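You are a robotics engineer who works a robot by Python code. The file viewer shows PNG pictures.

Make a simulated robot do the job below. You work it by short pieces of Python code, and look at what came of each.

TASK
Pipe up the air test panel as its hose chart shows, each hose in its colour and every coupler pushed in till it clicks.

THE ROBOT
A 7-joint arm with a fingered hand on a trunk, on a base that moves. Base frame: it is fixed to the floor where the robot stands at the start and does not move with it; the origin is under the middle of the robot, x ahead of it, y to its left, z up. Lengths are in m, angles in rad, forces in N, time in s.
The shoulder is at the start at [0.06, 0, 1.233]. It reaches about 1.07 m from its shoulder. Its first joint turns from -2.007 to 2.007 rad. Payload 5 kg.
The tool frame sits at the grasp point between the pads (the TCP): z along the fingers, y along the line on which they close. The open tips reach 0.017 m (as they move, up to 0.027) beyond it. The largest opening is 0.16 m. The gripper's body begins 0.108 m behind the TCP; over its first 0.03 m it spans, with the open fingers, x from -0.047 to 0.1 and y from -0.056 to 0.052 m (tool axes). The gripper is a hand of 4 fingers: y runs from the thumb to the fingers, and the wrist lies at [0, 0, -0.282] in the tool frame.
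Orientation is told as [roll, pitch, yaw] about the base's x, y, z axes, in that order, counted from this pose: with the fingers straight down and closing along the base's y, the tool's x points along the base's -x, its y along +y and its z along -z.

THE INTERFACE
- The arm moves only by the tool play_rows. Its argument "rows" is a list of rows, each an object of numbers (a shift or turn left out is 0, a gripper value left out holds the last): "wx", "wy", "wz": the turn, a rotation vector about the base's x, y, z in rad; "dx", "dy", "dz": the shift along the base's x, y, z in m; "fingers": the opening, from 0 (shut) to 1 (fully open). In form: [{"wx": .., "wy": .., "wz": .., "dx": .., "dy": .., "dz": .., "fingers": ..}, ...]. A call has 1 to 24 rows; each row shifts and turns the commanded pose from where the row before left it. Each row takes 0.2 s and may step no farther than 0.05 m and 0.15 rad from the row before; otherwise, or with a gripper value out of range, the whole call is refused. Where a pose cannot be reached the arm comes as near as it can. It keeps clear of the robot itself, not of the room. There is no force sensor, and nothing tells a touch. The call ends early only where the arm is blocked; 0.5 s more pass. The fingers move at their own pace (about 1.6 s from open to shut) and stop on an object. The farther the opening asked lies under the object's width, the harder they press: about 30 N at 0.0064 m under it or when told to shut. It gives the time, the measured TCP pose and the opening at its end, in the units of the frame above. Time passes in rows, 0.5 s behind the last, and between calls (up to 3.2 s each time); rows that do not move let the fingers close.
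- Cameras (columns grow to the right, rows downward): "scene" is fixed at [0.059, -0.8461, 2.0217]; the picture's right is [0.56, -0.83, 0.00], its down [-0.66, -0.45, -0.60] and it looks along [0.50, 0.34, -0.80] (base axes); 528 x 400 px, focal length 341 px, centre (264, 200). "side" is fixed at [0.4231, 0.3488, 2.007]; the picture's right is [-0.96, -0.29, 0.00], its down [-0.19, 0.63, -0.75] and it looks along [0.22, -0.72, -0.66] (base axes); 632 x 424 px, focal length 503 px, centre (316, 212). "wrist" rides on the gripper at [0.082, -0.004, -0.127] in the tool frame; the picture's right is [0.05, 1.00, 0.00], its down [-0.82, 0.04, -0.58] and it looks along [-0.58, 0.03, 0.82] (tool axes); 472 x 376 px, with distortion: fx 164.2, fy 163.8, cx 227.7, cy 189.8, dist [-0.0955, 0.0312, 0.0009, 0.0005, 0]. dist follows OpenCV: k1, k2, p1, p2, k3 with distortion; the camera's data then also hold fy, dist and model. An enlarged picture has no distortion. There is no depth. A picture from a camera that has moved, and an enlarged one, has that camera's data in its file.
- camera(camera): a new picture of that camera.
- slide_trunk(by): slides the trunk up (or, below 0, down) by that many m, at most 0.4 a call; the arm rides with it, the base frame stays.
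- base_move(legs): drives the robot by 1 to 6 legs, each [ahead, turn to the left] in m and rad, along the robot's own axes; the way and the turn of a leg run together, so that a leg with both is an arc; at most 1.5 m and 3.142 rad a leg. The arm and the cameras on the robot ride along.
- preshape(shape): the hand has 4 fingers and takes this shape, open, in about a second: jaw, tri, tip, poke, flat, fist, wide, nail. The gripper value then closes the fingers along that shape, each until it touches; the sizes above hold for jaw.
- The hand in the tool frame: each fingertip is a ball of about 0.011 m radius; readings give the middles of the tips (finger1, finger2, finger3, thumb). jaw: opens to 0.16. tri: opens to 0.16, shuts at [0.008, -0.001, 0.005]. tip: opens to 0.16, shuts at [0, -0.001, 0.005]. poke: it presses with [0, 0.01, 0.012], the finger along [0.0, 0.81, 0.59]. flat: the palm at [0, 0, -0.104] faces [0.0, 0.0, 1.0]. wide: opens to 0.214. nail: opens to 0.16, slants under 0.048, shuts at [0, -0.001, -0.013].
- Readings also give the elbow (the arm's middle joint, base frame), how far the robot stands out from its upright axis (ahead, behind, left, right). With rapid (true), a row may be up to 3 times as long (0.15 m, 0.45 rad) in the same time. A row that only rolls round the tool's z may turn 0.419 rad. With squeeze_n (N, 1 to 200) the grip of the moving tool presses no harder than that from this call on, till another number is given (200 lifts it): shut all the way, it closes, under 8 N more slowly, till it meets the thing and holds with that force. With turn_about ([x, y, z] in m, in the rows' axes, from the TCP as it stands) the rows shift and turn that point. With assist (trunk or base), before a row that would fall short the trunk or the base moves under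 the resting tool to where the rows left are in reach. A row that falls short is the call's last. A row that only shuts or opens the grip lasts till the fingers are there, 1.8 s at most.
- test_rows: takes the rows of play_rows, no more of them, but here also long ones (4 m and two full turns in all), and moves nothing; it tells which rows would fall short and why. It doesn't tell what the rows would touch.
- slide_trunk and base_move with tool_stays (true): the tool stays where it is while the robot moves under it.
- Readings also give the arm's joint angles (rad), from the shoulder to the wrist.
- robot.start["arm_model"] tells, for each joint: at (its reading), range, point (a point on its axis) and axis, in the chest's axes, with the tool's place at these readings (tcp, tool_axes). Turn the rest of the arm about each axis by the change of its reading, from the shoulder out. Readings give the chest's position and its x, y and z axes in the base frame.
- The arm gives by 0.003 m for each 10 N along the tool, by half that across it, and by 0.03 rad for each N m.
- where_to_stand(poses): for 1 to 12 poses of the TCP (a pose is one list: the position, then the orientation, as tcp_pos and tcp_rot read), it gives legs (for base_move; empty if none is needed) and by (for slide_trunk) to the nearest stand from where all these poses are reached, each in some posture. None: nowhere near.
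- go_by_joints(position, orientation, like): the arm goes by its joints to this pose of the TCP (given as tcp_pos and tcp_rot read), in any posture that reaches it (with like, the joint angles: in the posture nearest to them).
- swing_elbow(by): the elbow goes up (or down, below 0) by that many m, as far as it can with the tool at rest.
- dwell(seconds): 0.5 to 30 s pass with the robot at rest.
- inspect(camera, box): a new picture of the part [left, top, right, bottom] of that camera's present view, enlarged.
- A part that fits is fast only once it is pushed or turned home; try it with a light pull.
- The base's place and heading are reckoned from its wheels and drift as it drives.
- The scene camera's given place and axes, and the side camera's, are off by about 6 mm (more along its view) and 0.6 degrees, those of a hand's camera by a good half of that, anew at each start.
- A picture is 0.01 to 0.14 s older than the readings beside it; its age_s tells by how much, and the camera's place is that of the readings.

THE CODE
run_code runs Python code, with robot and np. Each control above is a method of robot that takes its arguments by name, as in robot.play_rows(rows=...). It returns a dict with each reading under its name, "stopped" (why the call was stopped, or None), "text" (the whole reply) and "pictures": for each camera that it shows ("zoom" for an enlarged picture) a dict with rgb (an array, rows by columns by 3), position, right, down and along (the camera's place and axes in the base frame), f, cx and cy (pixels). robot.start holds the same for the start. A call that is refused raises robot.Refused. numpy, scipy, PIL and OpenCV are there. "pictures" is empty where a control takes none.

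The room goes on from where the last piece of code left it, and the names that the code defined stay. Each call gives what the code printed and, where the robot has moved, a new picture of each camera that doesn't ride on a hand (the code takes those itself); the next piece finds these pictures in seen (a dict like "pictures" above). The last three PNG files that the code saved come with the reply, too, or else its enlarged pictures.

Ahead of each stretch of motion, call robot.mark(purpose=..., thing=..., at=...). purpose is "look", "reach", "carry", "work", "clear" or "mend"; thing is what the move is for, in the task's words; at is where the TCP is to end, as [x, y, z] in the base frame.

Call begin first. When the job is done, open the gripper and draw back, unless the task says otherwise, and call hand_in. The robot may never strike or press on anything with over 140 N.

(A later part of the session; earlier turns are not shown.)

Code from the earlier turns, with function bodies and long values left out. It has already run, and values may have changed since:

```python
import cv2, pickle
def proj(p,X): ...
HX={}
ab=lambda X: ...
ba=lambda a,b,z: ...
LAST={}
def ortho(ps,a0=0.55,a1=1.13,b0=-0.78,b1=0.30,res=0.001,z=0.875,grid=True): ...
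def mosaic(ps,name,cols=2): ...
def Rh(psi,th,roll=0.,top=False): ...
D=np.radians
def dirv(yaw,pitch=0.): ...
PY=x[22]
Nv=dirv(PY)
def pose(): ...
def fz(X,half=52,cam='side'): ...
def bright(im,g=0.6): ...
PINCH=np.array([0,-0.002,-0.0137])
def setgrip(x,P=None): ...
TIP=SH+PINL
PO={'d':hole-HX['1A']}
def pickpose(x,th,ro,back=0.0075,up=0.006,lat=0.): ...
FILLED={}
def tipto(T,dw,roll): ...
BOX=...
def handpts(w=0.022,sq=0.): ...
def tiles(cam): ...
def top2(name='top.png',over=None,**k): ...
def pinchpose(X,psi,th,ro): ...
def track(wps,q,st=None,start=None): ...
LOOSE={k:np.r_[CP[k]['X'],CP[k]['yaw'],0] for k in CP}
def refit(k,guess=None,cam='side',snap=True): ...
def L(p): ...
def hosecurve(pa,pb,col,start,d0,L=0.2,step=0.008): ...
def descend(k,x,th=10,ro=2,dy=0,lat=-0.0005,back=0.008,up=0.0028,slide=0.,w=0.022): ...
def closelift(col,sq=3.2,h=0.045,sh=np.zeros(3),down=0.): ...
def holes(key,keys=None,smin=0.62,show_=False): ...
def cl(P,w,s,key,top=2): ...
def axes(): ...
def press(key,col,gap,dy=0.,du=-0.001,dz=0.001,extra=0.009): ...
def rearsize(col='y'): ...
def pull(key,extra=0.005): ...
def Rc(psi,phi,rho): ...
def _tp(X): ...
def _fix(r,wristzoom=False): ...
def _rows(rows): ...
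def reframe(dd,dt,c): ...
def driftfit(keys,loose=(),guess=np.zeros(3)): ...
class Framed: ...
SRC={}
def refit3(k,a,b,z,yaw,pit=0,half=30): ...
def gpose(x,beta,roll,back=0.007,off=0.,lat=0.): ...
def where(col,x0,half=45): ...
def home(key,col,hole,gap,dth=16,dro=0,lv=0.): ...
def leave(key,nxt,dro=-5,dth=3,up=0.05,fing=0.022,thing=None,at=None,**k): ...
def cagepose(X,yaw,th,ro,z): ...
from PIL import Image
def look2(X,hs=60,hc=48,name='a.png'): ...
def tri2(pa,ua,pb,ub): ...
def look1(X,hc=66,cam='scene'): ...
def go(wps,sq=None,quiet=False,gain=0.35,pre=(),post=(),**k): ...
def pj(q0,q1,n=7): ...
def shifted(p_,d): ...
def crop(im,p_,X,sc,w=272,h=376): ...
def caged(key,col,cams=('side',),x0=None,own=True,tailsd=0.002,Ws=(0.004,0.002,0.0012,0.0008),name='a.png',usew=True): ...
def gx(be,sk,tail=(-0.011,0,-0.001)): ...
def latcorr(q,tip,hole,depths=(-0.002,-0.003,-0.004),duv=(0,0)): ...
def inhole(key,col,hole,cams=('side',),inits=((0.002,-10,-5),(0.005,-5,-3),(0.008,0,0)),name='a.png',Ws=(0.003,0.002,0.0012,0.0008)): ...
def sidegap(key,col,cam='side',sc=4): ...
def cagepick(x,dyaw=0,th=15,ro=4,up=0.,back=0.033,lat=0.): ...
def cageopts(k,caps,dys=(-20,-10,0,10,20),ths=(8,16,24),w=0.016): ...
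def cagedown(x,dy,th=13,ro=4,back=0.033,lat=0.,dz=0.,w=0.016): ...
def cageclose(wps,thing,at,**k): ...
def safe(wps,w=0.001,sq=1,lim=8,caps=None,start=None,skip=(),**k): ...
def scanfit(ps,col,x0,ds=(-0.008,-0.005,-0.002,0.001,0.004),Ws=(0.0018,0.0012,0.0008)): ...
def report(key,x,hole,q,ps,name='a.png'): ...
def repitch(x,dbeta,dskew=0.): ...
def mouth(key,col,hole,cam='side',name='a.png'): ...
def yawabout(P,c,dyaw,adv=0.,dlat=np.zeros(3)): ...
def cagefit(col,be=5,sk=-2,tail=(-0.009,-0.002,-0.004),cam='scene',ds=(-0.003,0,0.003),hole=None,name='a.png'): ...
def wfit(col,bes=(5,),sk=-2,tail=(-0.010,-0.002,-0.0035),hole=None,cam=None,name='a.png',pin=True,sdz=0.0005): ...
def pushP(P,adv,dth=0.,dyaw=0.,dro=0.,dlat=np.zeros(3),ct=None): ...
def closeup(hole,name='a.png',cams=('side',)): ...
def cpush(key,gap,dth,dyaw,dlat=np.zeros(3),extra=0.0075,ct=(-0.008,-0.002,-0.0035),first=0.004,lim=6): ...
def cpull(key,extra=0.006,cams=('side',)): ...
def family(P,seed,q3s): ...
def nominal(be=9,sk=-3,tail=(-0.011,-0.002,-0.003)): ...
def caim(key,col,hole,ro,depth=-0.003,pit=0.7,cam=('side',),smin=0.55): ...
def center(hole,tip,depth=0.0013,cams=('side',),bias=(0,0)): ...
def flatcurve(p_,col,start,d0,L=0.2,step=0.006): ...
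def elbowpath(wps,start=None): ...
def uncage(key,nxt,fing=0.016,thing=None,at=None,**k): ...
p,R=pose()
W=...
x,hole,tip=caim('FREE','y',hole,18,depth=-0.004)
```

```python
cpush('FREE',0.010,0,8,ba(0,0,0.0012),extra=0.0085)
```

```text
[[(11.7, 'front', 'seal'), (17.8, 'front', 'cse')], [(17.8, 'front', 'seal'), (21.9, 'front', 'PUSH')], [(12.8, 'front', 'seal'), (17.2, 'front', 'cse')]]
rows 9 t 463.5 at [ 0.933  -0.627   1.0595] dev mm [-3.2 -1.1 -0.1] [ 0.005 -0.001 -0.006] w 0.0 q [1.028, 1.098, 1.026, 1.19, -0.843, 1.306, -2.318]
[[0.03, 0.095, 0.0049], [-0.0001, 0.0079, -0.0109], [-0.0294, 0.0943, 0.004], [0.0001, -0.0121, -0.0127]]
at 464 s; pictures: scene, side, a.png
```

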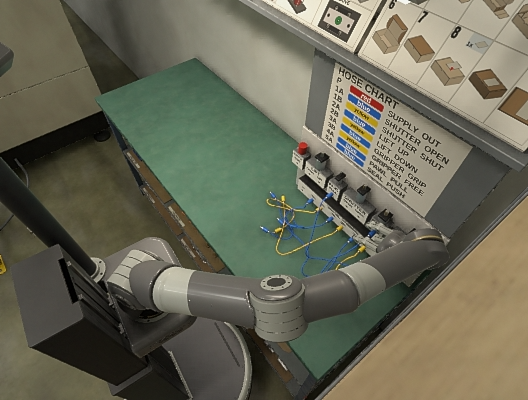

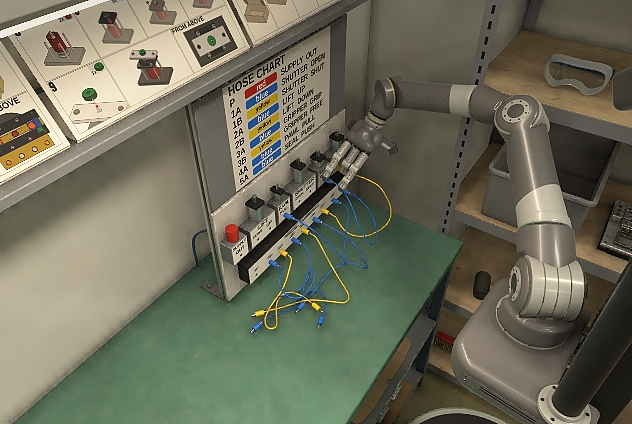

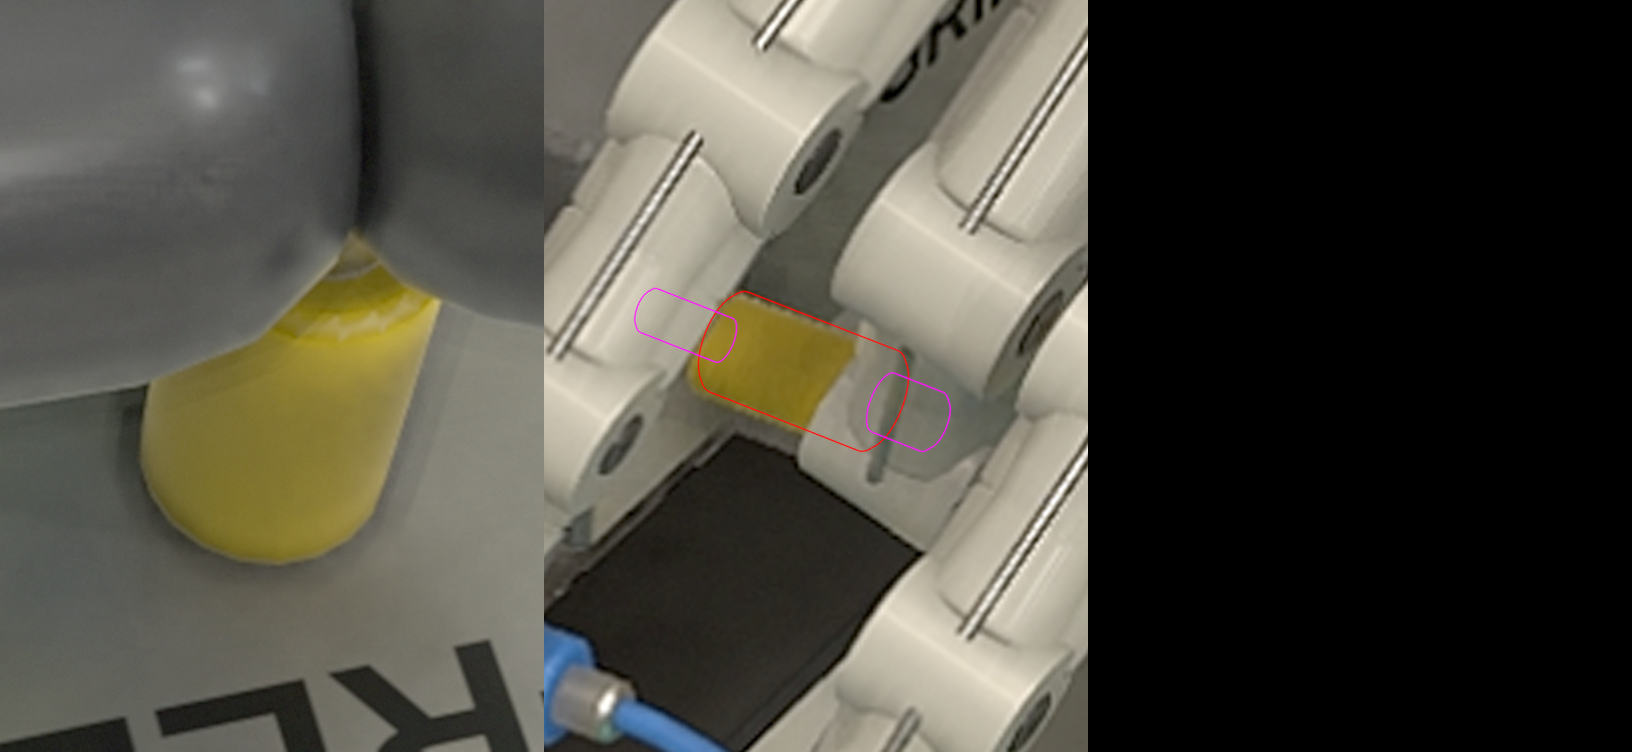

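```python
cpull('FREE',0.007)
X=ba(0.85,-0.24,0.88);a=fz(X,52);b=fz(X,44,'scene')
Image.fromarray(cv2.resize(bright(a['rgb'],.8),None,fx=2,fy=2,interpolation=cv2.INTER_CUBIC)).save('b.png')
Image.fromarray(cv2.resize(bright(b['rgb'],.8),None,fx=2,fy=2,interpolation=cv2.INTER_CUBIC)).save('c.png')
```

```text
rows 4 t 464.8 at [ 0.9228 -0.627   1.0595] dev mm [1.8 1.5 0.6] [ 0.001 -0.003 -0.002] w 0.0 q [1.049, 1.084, 1.033, 1.223, -0.836, 1.286, -2.311]
hand came back 5.2 elbow [ 0.47 -0.64  1.4 ]
at 465 s; pictures: scene, side, a.png, b.png, c.png
```

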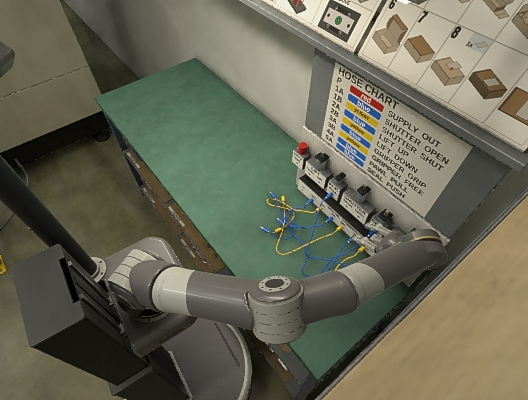

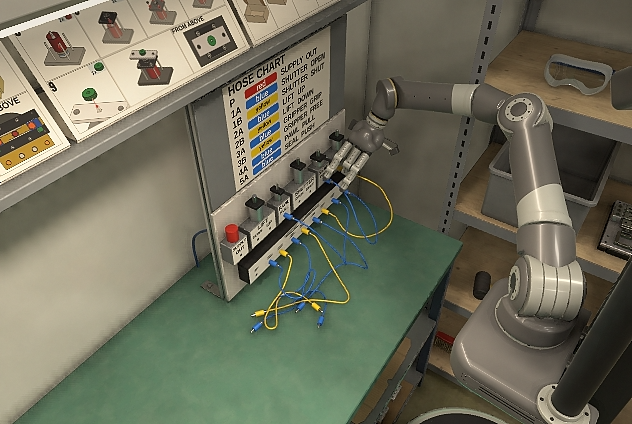

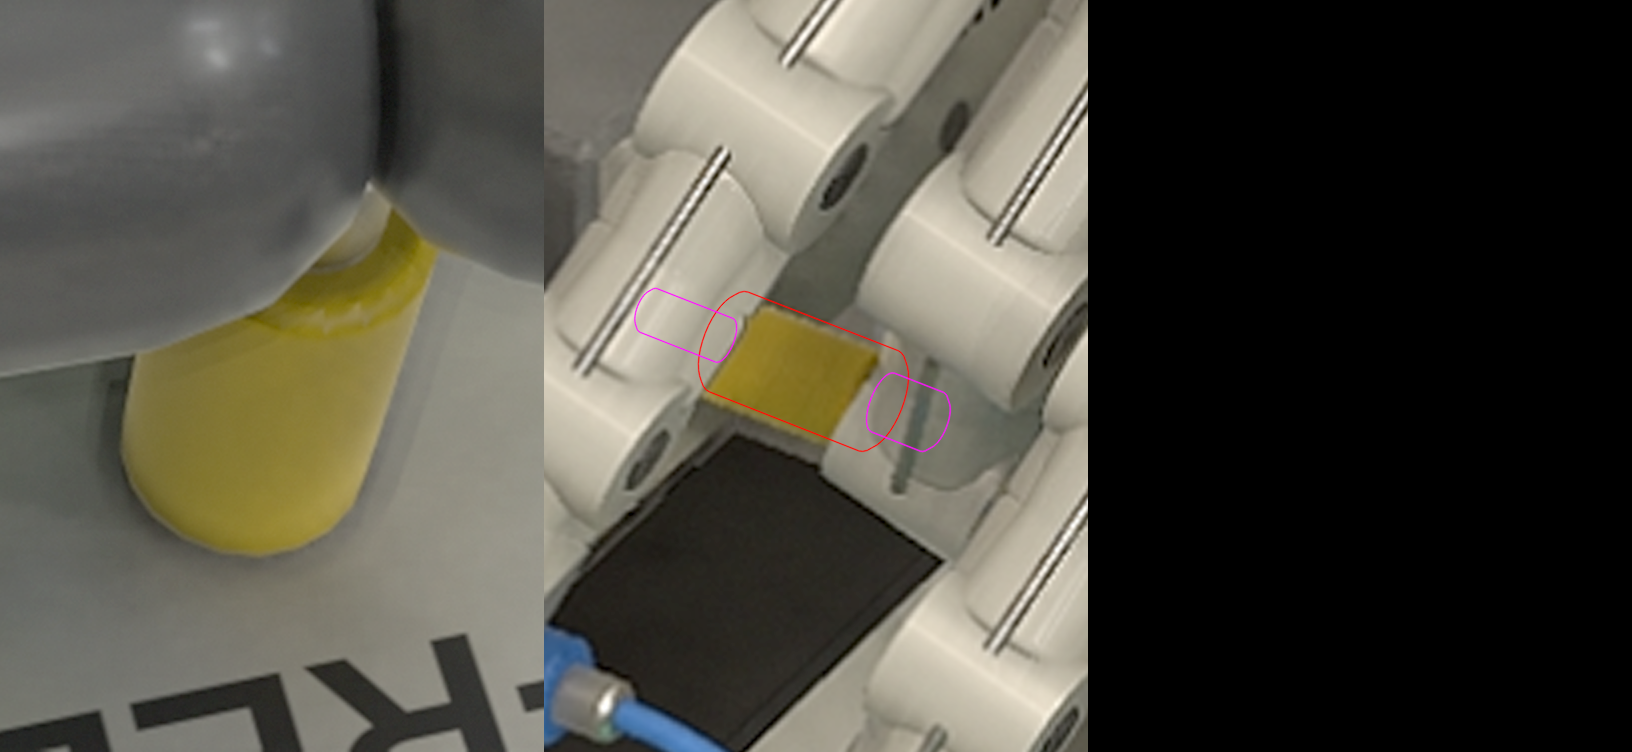

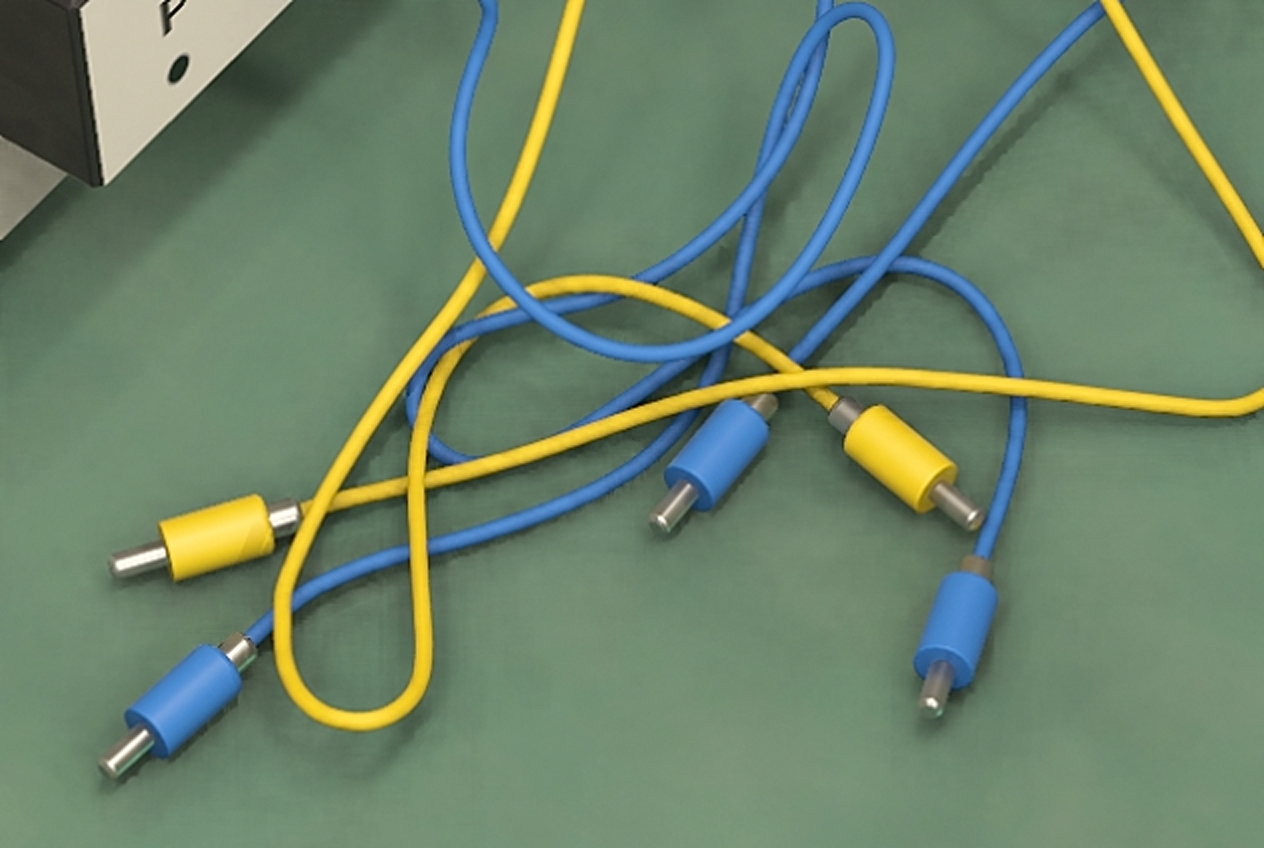

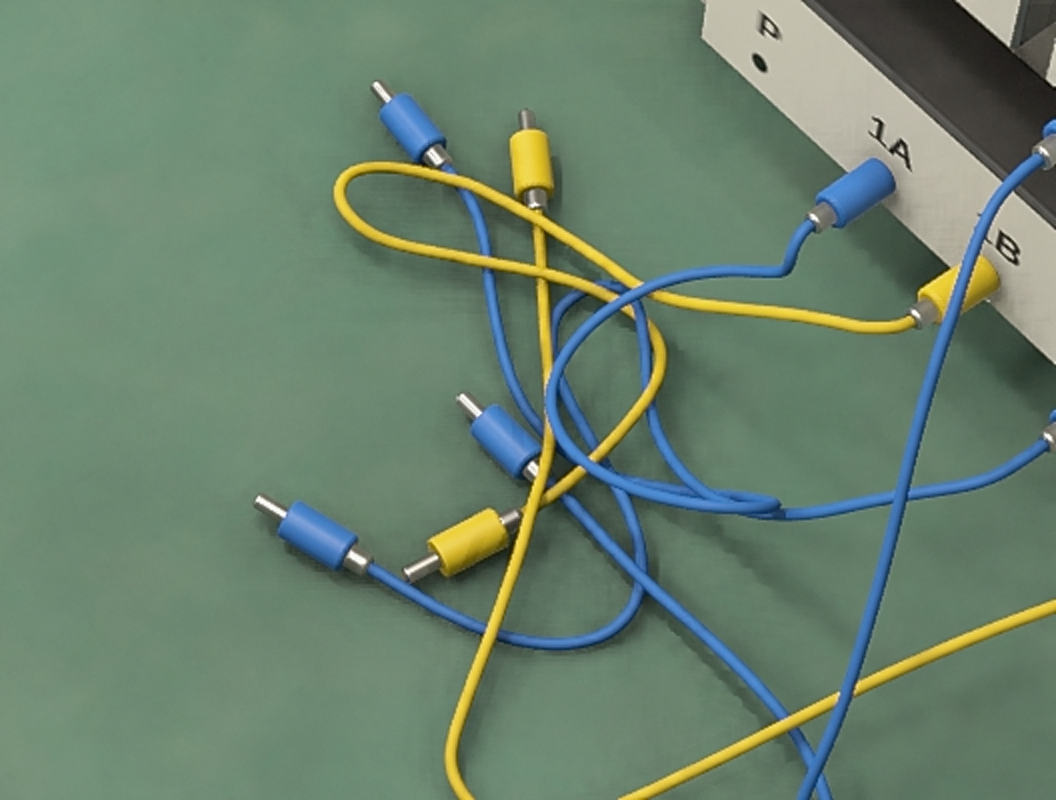

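```python
FILLED['FREE']='y'
ims=[]
for k,g in(('B2b',(0.765,-0.237,0.871,110)),('Y3b',(0.80,-0.272,0.872,178)),('B3b',(0.835,-0.245,0.871,90)),('B1a',(0.896,-0.123,0.871,88)),('Y1a',(0.92,-0.163,0.871,55))):
    try: ims+=refit3(k,*g)[:1]
    except Exception as e: print(k,e)
mosaic([i[50:370,150:480] for i in ims],'a.png',5)
top2(a0=0.68,a1=1.0,b0=-0.5,b1=-0.05,res=0.0005)
x=LOOSE['B2b'].copy();x[:3]+=PO['d']
W=[pinchpose(ba(0.85,-0.61,1.125),8,18,14),pinchpose(ba(0.73,-0.42,1.12),45,12,6),cagepick(x,-10,10,4,0.08,0.0),cagepick(x,-10,10,4,0.0,0.0)]
print(track(W,np.array(LAST['joint angles']),start=pose()));E=elbowpath(W)
```

```text
B2b [ 0.7633 -0.2373  0.8714] 108.8 4.5 {'s': (80, 0.2), 'p': (47, 0.3), 't': (6, 0.2)}
Y3b [ 0.8009 -0.27    0.8716] 180.0 -4.7 {'s': (73, 1.3), 'p': (33, 0.5), 't': (17, 0.8)}
B3b [ 0.8367 -0.2479  0.8706] 90.6 -0.1 {'s': (81, 0.6), 'p': (45, 0.3), 't': (11, 0.8)}
B1a [ 0.8957 -0.1259  0.8702] 86.8 3.5 {'s': (81, 0.4), 'p': (22, 0.7), 't': (12, 0.6)}
Y1a [ 0.9176 -0.1647  0.8707] 53.8 -0.2 {'s': (70, 0.4), 'p': (52, 0.4), 't': (14, 0.3)}
(array([ 0.6102,  1.1664,  1.0067,  1.9254, -1.3664,  0.995 , -2.6644]), np.float64(0.0), np.float64(0.27), np.float64(0.1))
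elbow b min -0.632 end [ 0.59 -0.54  1.36]
at 465 s; pictures: a.png, top.png
```

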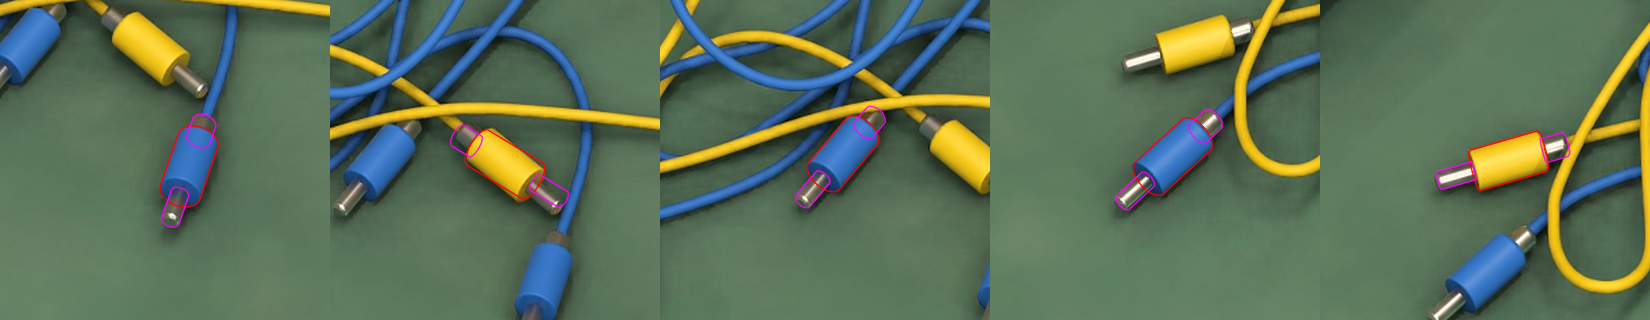

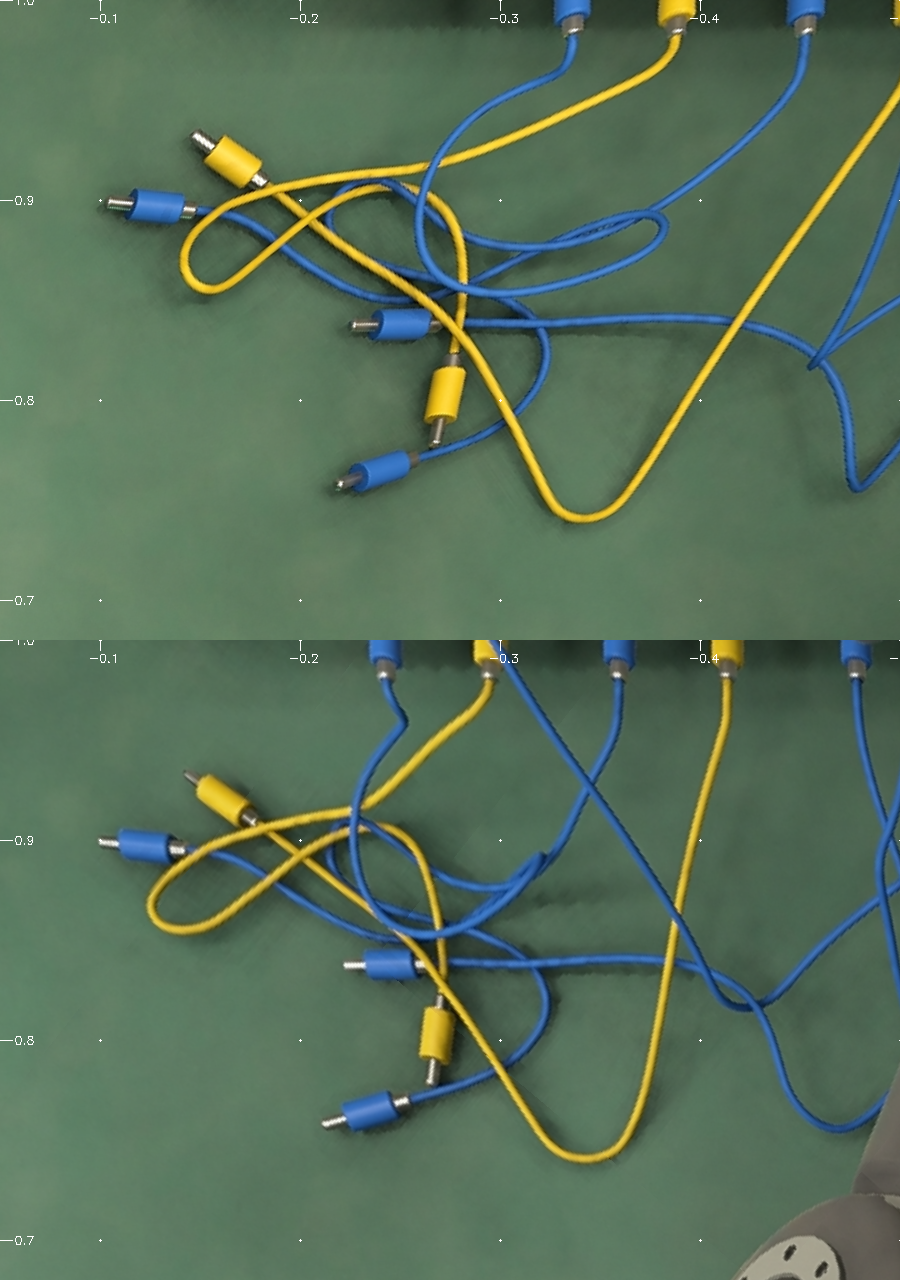

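```python
import inspect as _i
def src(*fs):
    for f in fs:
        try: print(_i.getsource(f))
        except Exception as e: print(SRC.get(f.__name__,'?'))
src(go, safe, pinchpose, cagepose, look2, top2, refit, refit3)
```

```text
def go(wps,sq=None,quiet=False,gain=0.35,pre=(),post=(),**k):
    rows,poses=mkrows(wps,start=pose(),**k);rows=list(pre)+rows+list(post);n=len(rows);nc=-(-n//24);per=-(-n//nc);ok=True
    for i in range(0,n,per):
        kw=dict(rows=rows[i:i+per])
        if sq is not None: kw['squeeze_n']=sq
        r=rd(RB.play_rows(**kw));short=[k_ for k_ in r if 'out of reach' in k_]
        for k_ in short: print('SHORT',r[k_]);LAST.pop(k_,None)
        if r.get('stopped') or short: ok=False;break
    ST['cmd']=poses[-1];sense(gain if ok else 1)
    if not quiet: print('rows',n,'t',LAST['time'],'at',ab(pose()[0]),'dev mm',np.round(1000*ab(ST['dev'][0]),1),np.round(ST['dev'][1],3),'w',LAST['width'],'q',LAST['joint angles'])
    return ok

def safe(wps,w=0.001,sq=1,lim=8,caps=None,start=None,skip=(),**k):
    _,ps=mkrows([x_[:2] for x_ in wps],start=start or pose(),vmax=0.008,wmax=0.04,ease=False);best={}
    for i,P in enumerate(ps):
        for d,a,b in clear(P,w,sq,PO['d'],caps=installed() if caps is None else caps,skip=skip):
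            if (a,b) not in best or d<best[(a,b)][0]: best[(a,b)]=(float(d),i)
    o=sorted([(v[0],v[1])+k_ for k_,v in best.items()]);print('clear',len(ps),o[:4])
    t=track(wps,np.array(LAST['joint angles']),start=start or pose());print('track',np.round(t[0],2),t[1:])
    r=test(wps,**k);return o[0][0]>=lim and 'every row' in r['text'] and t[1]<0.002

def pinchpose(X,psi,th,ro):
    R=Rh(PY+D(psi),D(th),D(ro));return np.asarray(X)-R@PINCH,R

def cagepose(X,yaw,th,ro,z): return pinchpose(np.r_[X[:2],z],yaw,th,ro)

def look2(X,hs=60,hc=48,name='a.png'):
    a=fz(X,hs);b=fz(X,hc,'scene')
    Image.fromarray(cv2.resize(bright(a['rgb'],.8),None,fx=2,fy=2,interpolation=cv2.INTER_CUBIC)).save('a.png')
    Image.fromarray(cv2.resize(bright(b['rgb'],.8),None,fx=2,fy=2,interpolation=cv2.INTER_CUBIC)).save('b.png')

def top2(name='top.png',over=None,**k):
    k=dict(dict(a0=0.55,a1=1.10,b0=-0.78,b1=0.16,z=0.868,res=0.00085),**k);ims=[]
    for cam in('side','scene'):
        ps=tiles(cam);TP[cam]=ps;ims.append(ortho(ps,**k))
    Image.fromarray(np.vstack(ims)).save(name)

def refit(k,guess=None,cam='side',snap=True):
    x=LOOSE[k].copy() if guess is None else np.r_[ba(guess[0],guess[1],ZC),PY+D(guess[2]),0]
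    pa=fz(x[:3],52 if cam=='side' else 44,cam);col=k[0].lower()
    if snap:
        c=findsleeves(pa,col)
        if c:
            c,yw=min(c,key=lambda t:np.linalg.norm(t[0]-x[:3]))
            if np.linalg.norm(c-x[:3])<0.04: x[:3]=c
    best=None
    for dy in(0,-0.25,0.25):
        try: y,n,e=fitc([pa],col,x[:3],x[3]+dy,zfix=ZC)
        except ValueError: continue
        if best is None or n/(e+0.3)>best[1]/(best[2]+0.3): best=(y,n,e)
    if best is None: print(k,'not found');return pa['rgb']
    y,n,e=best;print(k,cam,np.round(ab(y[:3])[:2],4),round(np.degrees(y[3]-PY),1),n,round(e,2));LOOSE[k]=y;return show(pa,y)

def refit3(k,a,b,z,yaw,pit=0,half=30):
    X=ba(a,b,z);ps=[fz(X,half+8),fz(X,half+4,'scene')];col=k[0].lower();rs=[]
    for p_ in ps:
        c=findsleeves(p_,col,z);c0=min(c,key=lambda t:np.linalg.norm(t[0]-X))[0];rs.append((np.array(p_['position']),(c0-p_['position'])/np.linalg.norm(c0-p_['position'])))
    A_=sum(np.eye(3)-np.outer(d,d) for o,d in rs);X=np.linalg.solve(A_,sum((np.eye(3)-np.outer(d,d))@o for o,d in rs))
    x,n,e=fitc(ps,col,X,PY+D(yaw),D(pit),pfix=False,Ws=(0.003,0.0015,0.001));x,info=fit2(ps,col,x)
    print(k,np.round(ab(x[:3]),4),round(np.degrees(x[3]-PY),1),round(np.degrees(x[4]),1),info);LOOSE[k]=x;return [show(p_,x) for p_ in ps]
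at 465 s; pictures: none, as the robot has not moved
```

```python
top2(a0=0.60,a1=1.0,b0=-0.62,b1=0.0,res=0.0006)
im=Image.open('top.png');print(im.size)
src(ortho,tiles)
```

```text
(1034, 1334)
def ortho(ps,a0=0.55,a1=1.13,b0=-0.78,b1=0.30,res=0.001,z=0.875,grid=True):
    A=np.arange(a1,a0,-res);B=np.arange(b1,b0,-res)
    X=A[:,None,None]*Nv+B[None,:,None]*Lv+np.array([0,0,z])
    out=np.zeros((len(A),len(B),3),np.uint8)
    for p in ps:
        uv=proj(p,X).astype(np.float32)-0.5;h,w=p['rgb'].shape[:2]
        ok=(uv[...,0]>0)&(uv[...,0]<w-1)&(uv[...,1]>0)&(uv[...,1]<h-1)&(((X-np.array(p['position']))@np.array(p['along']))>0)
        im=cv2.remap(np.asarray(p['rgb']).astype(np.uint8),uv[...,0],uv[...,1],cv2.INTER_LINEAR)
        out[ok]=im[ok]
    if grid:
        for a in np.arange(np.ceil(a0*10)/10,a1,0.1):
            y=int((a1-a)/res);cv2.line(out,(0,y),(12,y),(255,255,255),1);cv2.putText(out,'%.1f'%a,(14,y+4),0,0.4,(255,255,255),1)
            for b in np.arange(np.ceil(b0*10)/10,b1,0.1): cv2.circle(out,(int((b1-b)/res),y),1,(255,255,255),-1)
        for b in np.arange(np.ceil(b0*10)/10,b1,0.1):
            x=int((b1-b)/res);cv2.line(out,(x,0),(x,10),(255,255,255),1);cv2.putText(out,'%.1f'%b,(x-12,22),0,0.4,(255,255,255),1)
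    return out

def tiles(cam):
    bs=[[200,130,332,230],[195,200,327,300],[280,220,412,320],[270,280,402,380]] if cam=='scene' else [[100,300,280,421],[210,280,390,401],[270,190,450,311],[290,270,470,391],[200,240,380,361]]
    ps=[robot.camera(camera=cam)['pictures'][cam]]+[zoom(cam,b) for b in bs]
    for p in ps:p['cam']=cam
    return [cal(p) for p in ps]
at 465 s; pictures: top.png
```

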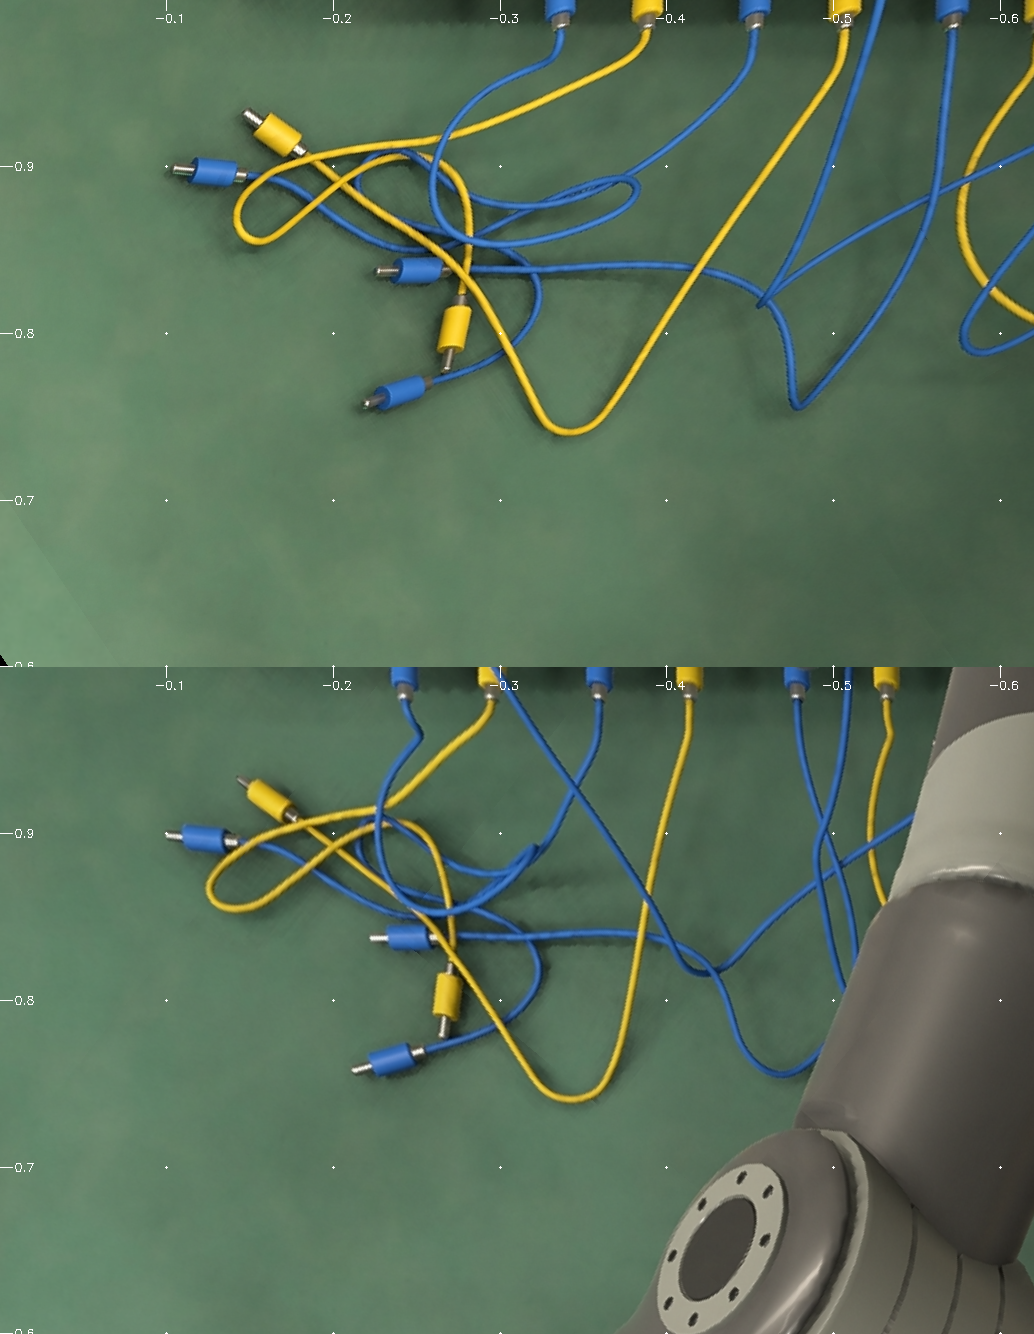

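```python
look2(ba(0.86,-0.24,0.875),62,50)
```

```text
at 465 s; pictures: a.png, b.png
```

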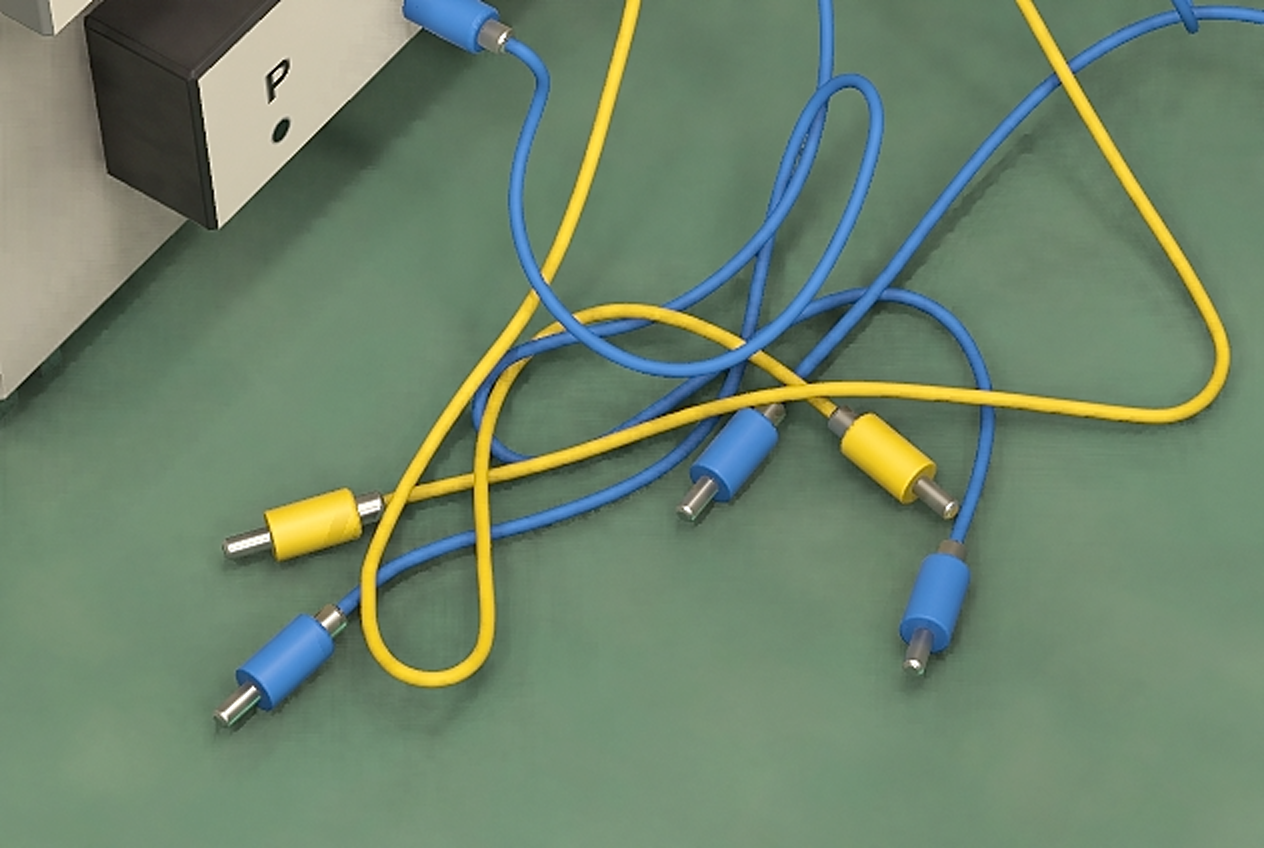

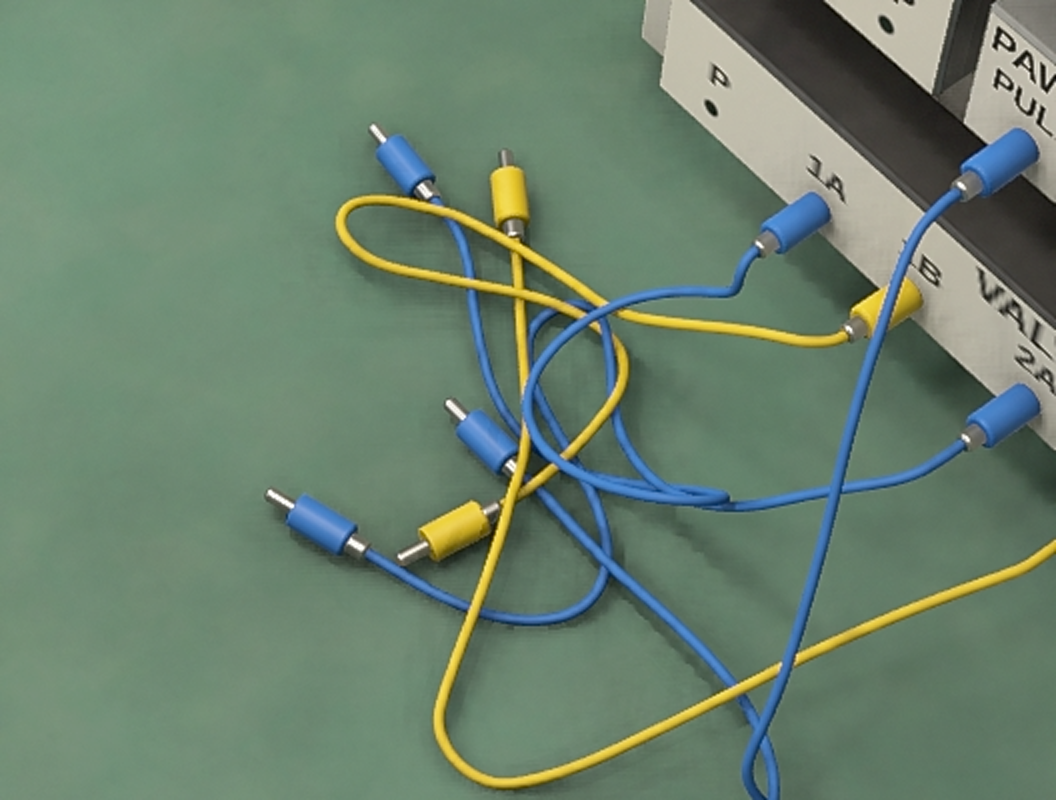

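```python
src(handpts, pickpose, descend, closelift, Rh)
print(PINCH, TIP, BOX)
for w in (0.016,0.024):
    H=handpts(w,0)
    for k,v in H.items():
        if k in('thumb','finger'): print(w,k,np.round(v*1000,1).tolist())
```

```text
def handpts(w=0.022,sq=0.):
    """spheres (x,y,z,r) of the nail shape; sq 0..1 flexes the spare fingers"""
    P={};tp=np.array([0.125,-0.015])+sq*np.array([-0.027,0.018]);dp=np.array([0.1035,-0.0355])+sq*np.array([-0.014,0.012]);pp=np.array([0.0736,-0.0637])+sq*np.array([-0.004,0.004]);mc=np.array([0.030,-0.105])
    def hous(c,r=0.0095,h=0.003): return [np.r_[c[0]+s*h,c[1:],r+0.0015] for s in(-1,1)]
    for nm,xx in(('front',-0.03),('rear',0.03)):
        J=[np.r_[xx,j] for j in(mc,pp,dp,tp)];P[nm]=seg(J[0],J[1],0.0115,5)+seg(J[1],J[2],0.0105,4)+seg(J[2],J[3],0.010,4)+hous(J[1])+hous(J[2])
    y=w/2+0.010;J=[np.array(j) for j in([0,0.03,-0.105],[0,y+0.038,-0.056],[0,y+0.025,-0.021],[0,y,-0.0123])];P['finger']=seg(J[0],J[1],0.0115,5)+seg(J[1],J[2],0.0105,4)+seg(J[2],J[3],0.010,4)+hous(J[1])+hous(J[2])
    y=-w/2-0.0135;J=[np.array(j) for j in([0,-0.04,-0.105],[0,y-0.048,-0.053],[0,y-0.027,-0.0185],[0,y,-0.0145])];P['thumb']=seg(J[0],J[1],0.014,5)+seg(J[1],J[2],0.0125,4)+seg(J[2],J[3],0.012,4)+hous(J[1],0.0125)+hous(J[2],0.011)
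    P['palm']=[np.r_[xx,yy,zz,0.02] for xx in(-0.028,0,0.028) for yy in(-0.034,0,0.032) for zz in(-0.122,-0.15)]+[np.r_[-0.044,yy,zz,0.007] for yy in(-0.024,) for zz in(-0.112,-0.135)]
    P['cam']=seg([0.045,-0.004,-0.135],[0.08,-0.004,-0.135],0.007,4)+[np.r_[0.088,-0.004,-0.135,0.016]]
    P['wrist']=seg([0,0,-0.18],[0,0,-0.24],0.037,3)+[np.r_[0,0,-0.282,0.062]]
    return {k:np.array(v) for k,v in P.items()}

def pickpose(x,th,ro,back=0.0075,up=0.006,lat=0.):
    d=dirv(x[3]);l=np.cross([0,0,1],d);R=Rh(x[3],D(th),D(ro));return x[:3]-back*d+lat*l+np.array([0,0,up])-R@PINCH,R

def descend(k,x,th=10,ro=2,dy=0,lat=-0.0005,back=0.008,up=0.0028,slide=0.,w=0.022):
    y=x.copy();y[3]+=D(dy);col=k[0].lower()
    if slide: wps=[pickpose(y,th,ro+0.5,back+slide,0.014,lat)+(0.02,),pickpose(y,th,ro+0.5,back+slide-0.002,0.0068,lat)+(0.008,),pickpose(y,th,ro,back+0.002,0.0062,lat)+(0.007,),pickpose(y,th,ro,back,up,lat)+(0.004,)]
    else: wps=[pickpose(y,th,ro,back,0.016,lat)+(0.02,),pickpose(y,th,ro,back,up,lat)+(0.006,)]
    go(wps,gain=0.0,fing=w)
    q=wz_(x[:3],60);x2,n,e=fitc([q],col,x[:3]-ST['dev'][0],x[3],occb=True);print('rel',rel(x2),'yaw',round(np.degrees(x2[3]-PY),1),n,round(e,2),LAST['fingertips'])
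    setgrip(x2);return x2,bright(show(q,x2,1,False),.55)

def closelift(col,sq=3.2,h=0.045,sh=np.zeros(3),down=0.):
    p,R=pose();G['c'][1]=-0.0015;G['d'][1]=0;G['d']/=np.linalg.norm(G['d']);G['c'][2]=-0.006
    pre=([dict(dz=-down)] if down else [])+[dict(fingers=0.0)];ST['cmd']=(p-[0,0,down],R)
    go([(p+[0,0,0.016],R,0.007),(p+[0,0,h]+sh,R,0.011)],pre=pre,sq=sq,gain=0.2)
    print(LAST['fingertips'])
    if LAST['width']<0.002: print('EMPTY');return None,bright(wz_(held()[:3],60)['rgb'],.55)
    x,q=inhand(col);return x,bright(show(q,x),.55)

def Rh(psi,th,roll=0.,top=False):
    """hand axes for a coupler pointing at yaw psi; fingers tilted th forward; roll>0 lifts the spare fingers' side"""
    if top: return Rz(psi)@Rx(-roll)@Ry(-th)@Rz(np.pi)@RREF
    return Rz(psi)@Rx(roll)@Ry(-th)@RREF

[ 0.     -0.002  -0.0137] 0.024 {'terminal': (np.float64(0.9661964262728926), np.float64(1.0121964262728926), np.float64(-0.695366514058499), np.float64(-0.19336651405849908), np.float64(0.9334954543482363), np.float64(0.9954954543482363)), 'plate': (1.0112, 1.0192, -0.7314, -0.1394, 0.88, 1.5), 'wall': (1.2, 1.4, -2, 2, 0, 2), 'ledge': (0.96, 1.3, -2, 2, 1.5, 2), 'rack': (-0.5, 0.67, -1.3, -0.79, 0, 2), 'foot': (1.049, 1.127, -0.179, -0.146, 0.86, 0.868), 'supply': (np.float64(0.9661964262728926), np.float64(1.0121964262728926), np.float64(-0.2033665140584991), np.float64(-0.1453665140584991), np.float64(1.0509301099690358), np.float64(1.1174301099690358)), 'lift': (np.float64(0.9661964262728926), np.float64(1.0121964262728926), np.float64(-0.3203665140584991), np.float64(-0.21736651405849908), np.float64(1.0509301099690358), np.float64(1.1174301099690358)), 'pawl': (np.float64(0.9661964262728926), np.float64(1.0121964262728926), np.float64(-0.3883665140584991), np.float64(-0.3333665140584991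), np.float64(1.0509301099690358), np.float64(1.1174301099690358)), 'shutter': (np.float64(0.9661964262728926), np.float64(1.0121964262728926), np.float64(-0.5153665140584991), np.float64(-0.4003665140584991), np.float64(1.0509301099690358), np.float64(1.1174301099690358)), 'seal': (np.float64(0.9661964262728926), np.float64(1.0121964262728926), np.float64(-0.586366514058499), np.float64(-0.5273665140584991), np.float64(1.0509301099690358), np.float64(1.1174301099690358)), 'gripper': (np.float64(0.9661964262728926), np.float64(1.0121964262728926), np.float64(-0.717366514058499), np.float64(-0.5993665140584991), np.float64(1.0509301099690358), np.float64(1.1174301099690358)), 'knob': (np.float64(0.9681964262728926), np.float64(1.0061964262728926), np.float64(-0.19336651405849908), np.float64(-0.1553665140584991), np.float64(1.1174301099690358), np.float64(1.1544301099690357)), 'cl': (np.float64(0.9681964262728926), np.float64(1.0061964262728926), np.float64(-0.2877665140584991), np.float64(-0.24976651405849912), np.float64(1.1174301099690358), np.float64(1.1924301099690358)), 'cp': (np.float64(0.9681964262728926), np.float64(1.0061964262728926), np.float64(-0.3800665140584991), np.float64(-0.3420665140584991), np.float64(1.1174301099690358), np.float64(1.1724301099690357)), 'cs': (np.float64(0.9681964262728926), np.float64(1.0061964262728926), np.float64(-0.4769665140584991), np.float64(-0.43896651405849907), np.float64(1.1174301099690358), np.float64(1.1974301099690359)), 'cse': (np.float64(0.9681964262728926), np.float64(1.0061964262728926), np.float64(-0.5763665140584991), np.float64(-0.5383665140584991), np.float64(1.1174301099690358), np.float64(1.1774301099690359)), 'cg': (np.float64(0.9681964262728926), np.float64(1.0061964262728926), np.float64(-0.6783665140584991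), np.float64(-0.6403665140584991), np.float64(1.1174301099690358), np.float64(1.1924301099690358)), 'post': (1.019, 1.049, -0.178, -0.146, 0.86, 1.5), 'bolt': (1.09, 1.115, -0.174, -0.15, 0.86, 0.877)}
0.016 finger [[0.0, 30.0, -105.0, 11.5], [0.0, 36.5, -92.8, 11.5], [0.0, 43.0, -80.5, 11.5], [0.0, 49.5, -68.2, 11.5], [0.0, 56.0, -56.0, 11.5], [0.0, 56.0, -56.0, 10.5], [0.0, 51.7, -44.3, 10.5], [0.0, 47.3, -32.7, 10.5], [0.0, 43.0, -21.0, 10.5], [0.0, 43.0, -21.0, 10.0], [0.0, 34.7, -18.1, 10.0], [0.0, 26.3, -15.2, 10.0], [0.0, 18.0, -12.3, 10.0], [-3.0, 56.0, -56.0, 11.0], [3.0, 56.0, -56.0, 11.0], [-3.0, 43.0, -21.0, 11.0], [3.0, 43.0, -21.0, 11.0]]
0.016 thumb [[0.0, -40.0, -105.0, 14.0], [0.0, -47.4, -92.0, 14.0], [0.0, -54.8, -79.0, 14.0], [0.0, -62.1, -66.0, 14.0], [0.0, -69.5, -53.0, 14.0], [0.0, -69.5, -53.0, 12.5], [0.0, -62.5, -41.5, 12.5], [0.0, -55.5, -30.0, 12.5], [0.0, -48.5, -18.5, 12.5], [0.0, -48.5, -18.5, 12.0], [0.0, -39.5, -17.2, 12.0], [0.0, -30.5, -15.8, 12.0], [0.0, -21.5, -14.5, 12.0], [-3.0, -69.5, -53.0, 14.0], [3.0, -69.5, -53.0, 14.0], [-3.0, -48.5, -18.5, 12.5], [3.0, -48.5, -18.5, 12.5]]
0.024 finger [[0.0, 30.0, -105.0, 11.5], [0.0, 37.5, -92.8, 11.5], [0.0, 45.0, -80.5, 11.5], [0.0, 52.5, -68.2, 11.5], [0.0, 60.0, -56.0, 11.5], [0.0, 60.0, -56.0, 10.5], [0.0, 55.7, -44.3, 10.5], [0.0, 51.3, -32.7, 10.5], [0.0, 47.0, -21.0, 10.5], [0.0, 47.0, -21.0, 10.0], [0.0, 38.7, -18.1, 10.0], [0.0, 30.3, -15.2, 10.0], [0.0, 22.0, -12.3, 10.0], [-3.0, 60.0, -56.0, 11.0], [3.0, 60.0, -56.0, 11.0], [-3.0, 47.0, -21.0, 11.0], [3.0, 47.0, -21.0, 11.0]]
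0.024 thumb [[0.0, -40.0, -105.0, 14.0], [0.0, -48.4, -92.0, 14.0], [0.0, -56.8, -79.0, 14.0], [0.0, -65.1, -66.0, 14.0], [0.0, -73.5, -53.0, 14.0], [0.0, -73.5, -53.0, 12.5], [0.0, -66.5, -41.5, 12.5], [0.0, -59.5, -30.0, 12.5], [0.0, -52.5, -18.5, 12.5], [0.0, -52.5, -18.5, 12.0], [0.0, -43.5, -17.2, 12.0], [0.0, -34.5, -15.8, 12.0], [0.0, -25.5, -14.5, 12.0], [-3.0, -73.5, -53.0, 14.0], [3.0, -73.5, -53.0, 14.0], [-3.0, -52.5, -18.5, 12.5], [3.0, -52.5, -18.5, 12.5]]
at 465 s; pictures: none, as the robot has not moved
```

```python
X=ba(0.86,-0.30,0.89)
pa=fz(X,85);pb=fz(X,62,'scene')
CV={}
for k,key,col,Ln in(('B1','1A','b',0.43),('Y3','1B','y',0.43),('B2','2A','b',0.43),('Y1','2B','y',0.43)):
    CV[k]=hosecurve(pa,pb,col,HX[key]-0.032*Nv,-Nv,L=Ln)
    print(k,np.round(np.array([ab(x) for x in CV[k][::3]]),3).tolist())
ims=[]
for p_ in(pa,pb):
    im=bright(p_['rgb'],.8).copy()
    for (k,c),colr in zip(CV.items(),((255,0,0),(255,0,255),(255,255,255),(0,0,0))):
        for uv in proj(p_,c): cv2.circle(im,(int(uv[0]),int(uv[1])),2,colr,-1)
    ims.append(cv2.resize(im,None,fx=1.6,fy=1.6,interpolation=cv2.INTER_CUBIC))
Image.fromarray(ims[0]).save('a.png');Image.fromarray(ims[1]).save('b.png')
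```

```text
B1 [[0.934, -0.28, 0.948], [0.912, -0.287, 0.949], [0.896, -0.29, 0.966], [0.887, -0.3, 0.986], [0.882, -0.313, 1.006], [0.874, -0.322, 1.026], [0.863, -0.332, 1.045], [0.853, -0.34, 1.065], [0.841, -0.35, 1.084], [0.831, -0.358, 1.104], [0.82, -0.367, 1.123], [0.809, -0.376, 1.143], [0.798, -0.385, 1.162], [0.787, -0.394, 1.181], [0.776, -0.403, 1.2], [0.766, -0.412, 1.22], [0.754, -0.421, 1.239], [0.743, -0.43, 1.258]]
Traceback (most recent call last):
  File "code291", line 6, in <module>
    CV[k]=hosecurve(pa,pb,col,HX[key]-0.032*Nv,-Nv,L=Ln)
          ~~~~~~~~~^^^^^^^^^^^^^^^^^^^^^^^^^^^^^^^^^^^^^
  File "code123", line 19, in hosecurve
    return np.array(beams[0][1])
                    ~~~~~^^^
IndexError: list index out of range
at 465 s; pictures: 2442_zoom.png, 2444_zoom.png
```

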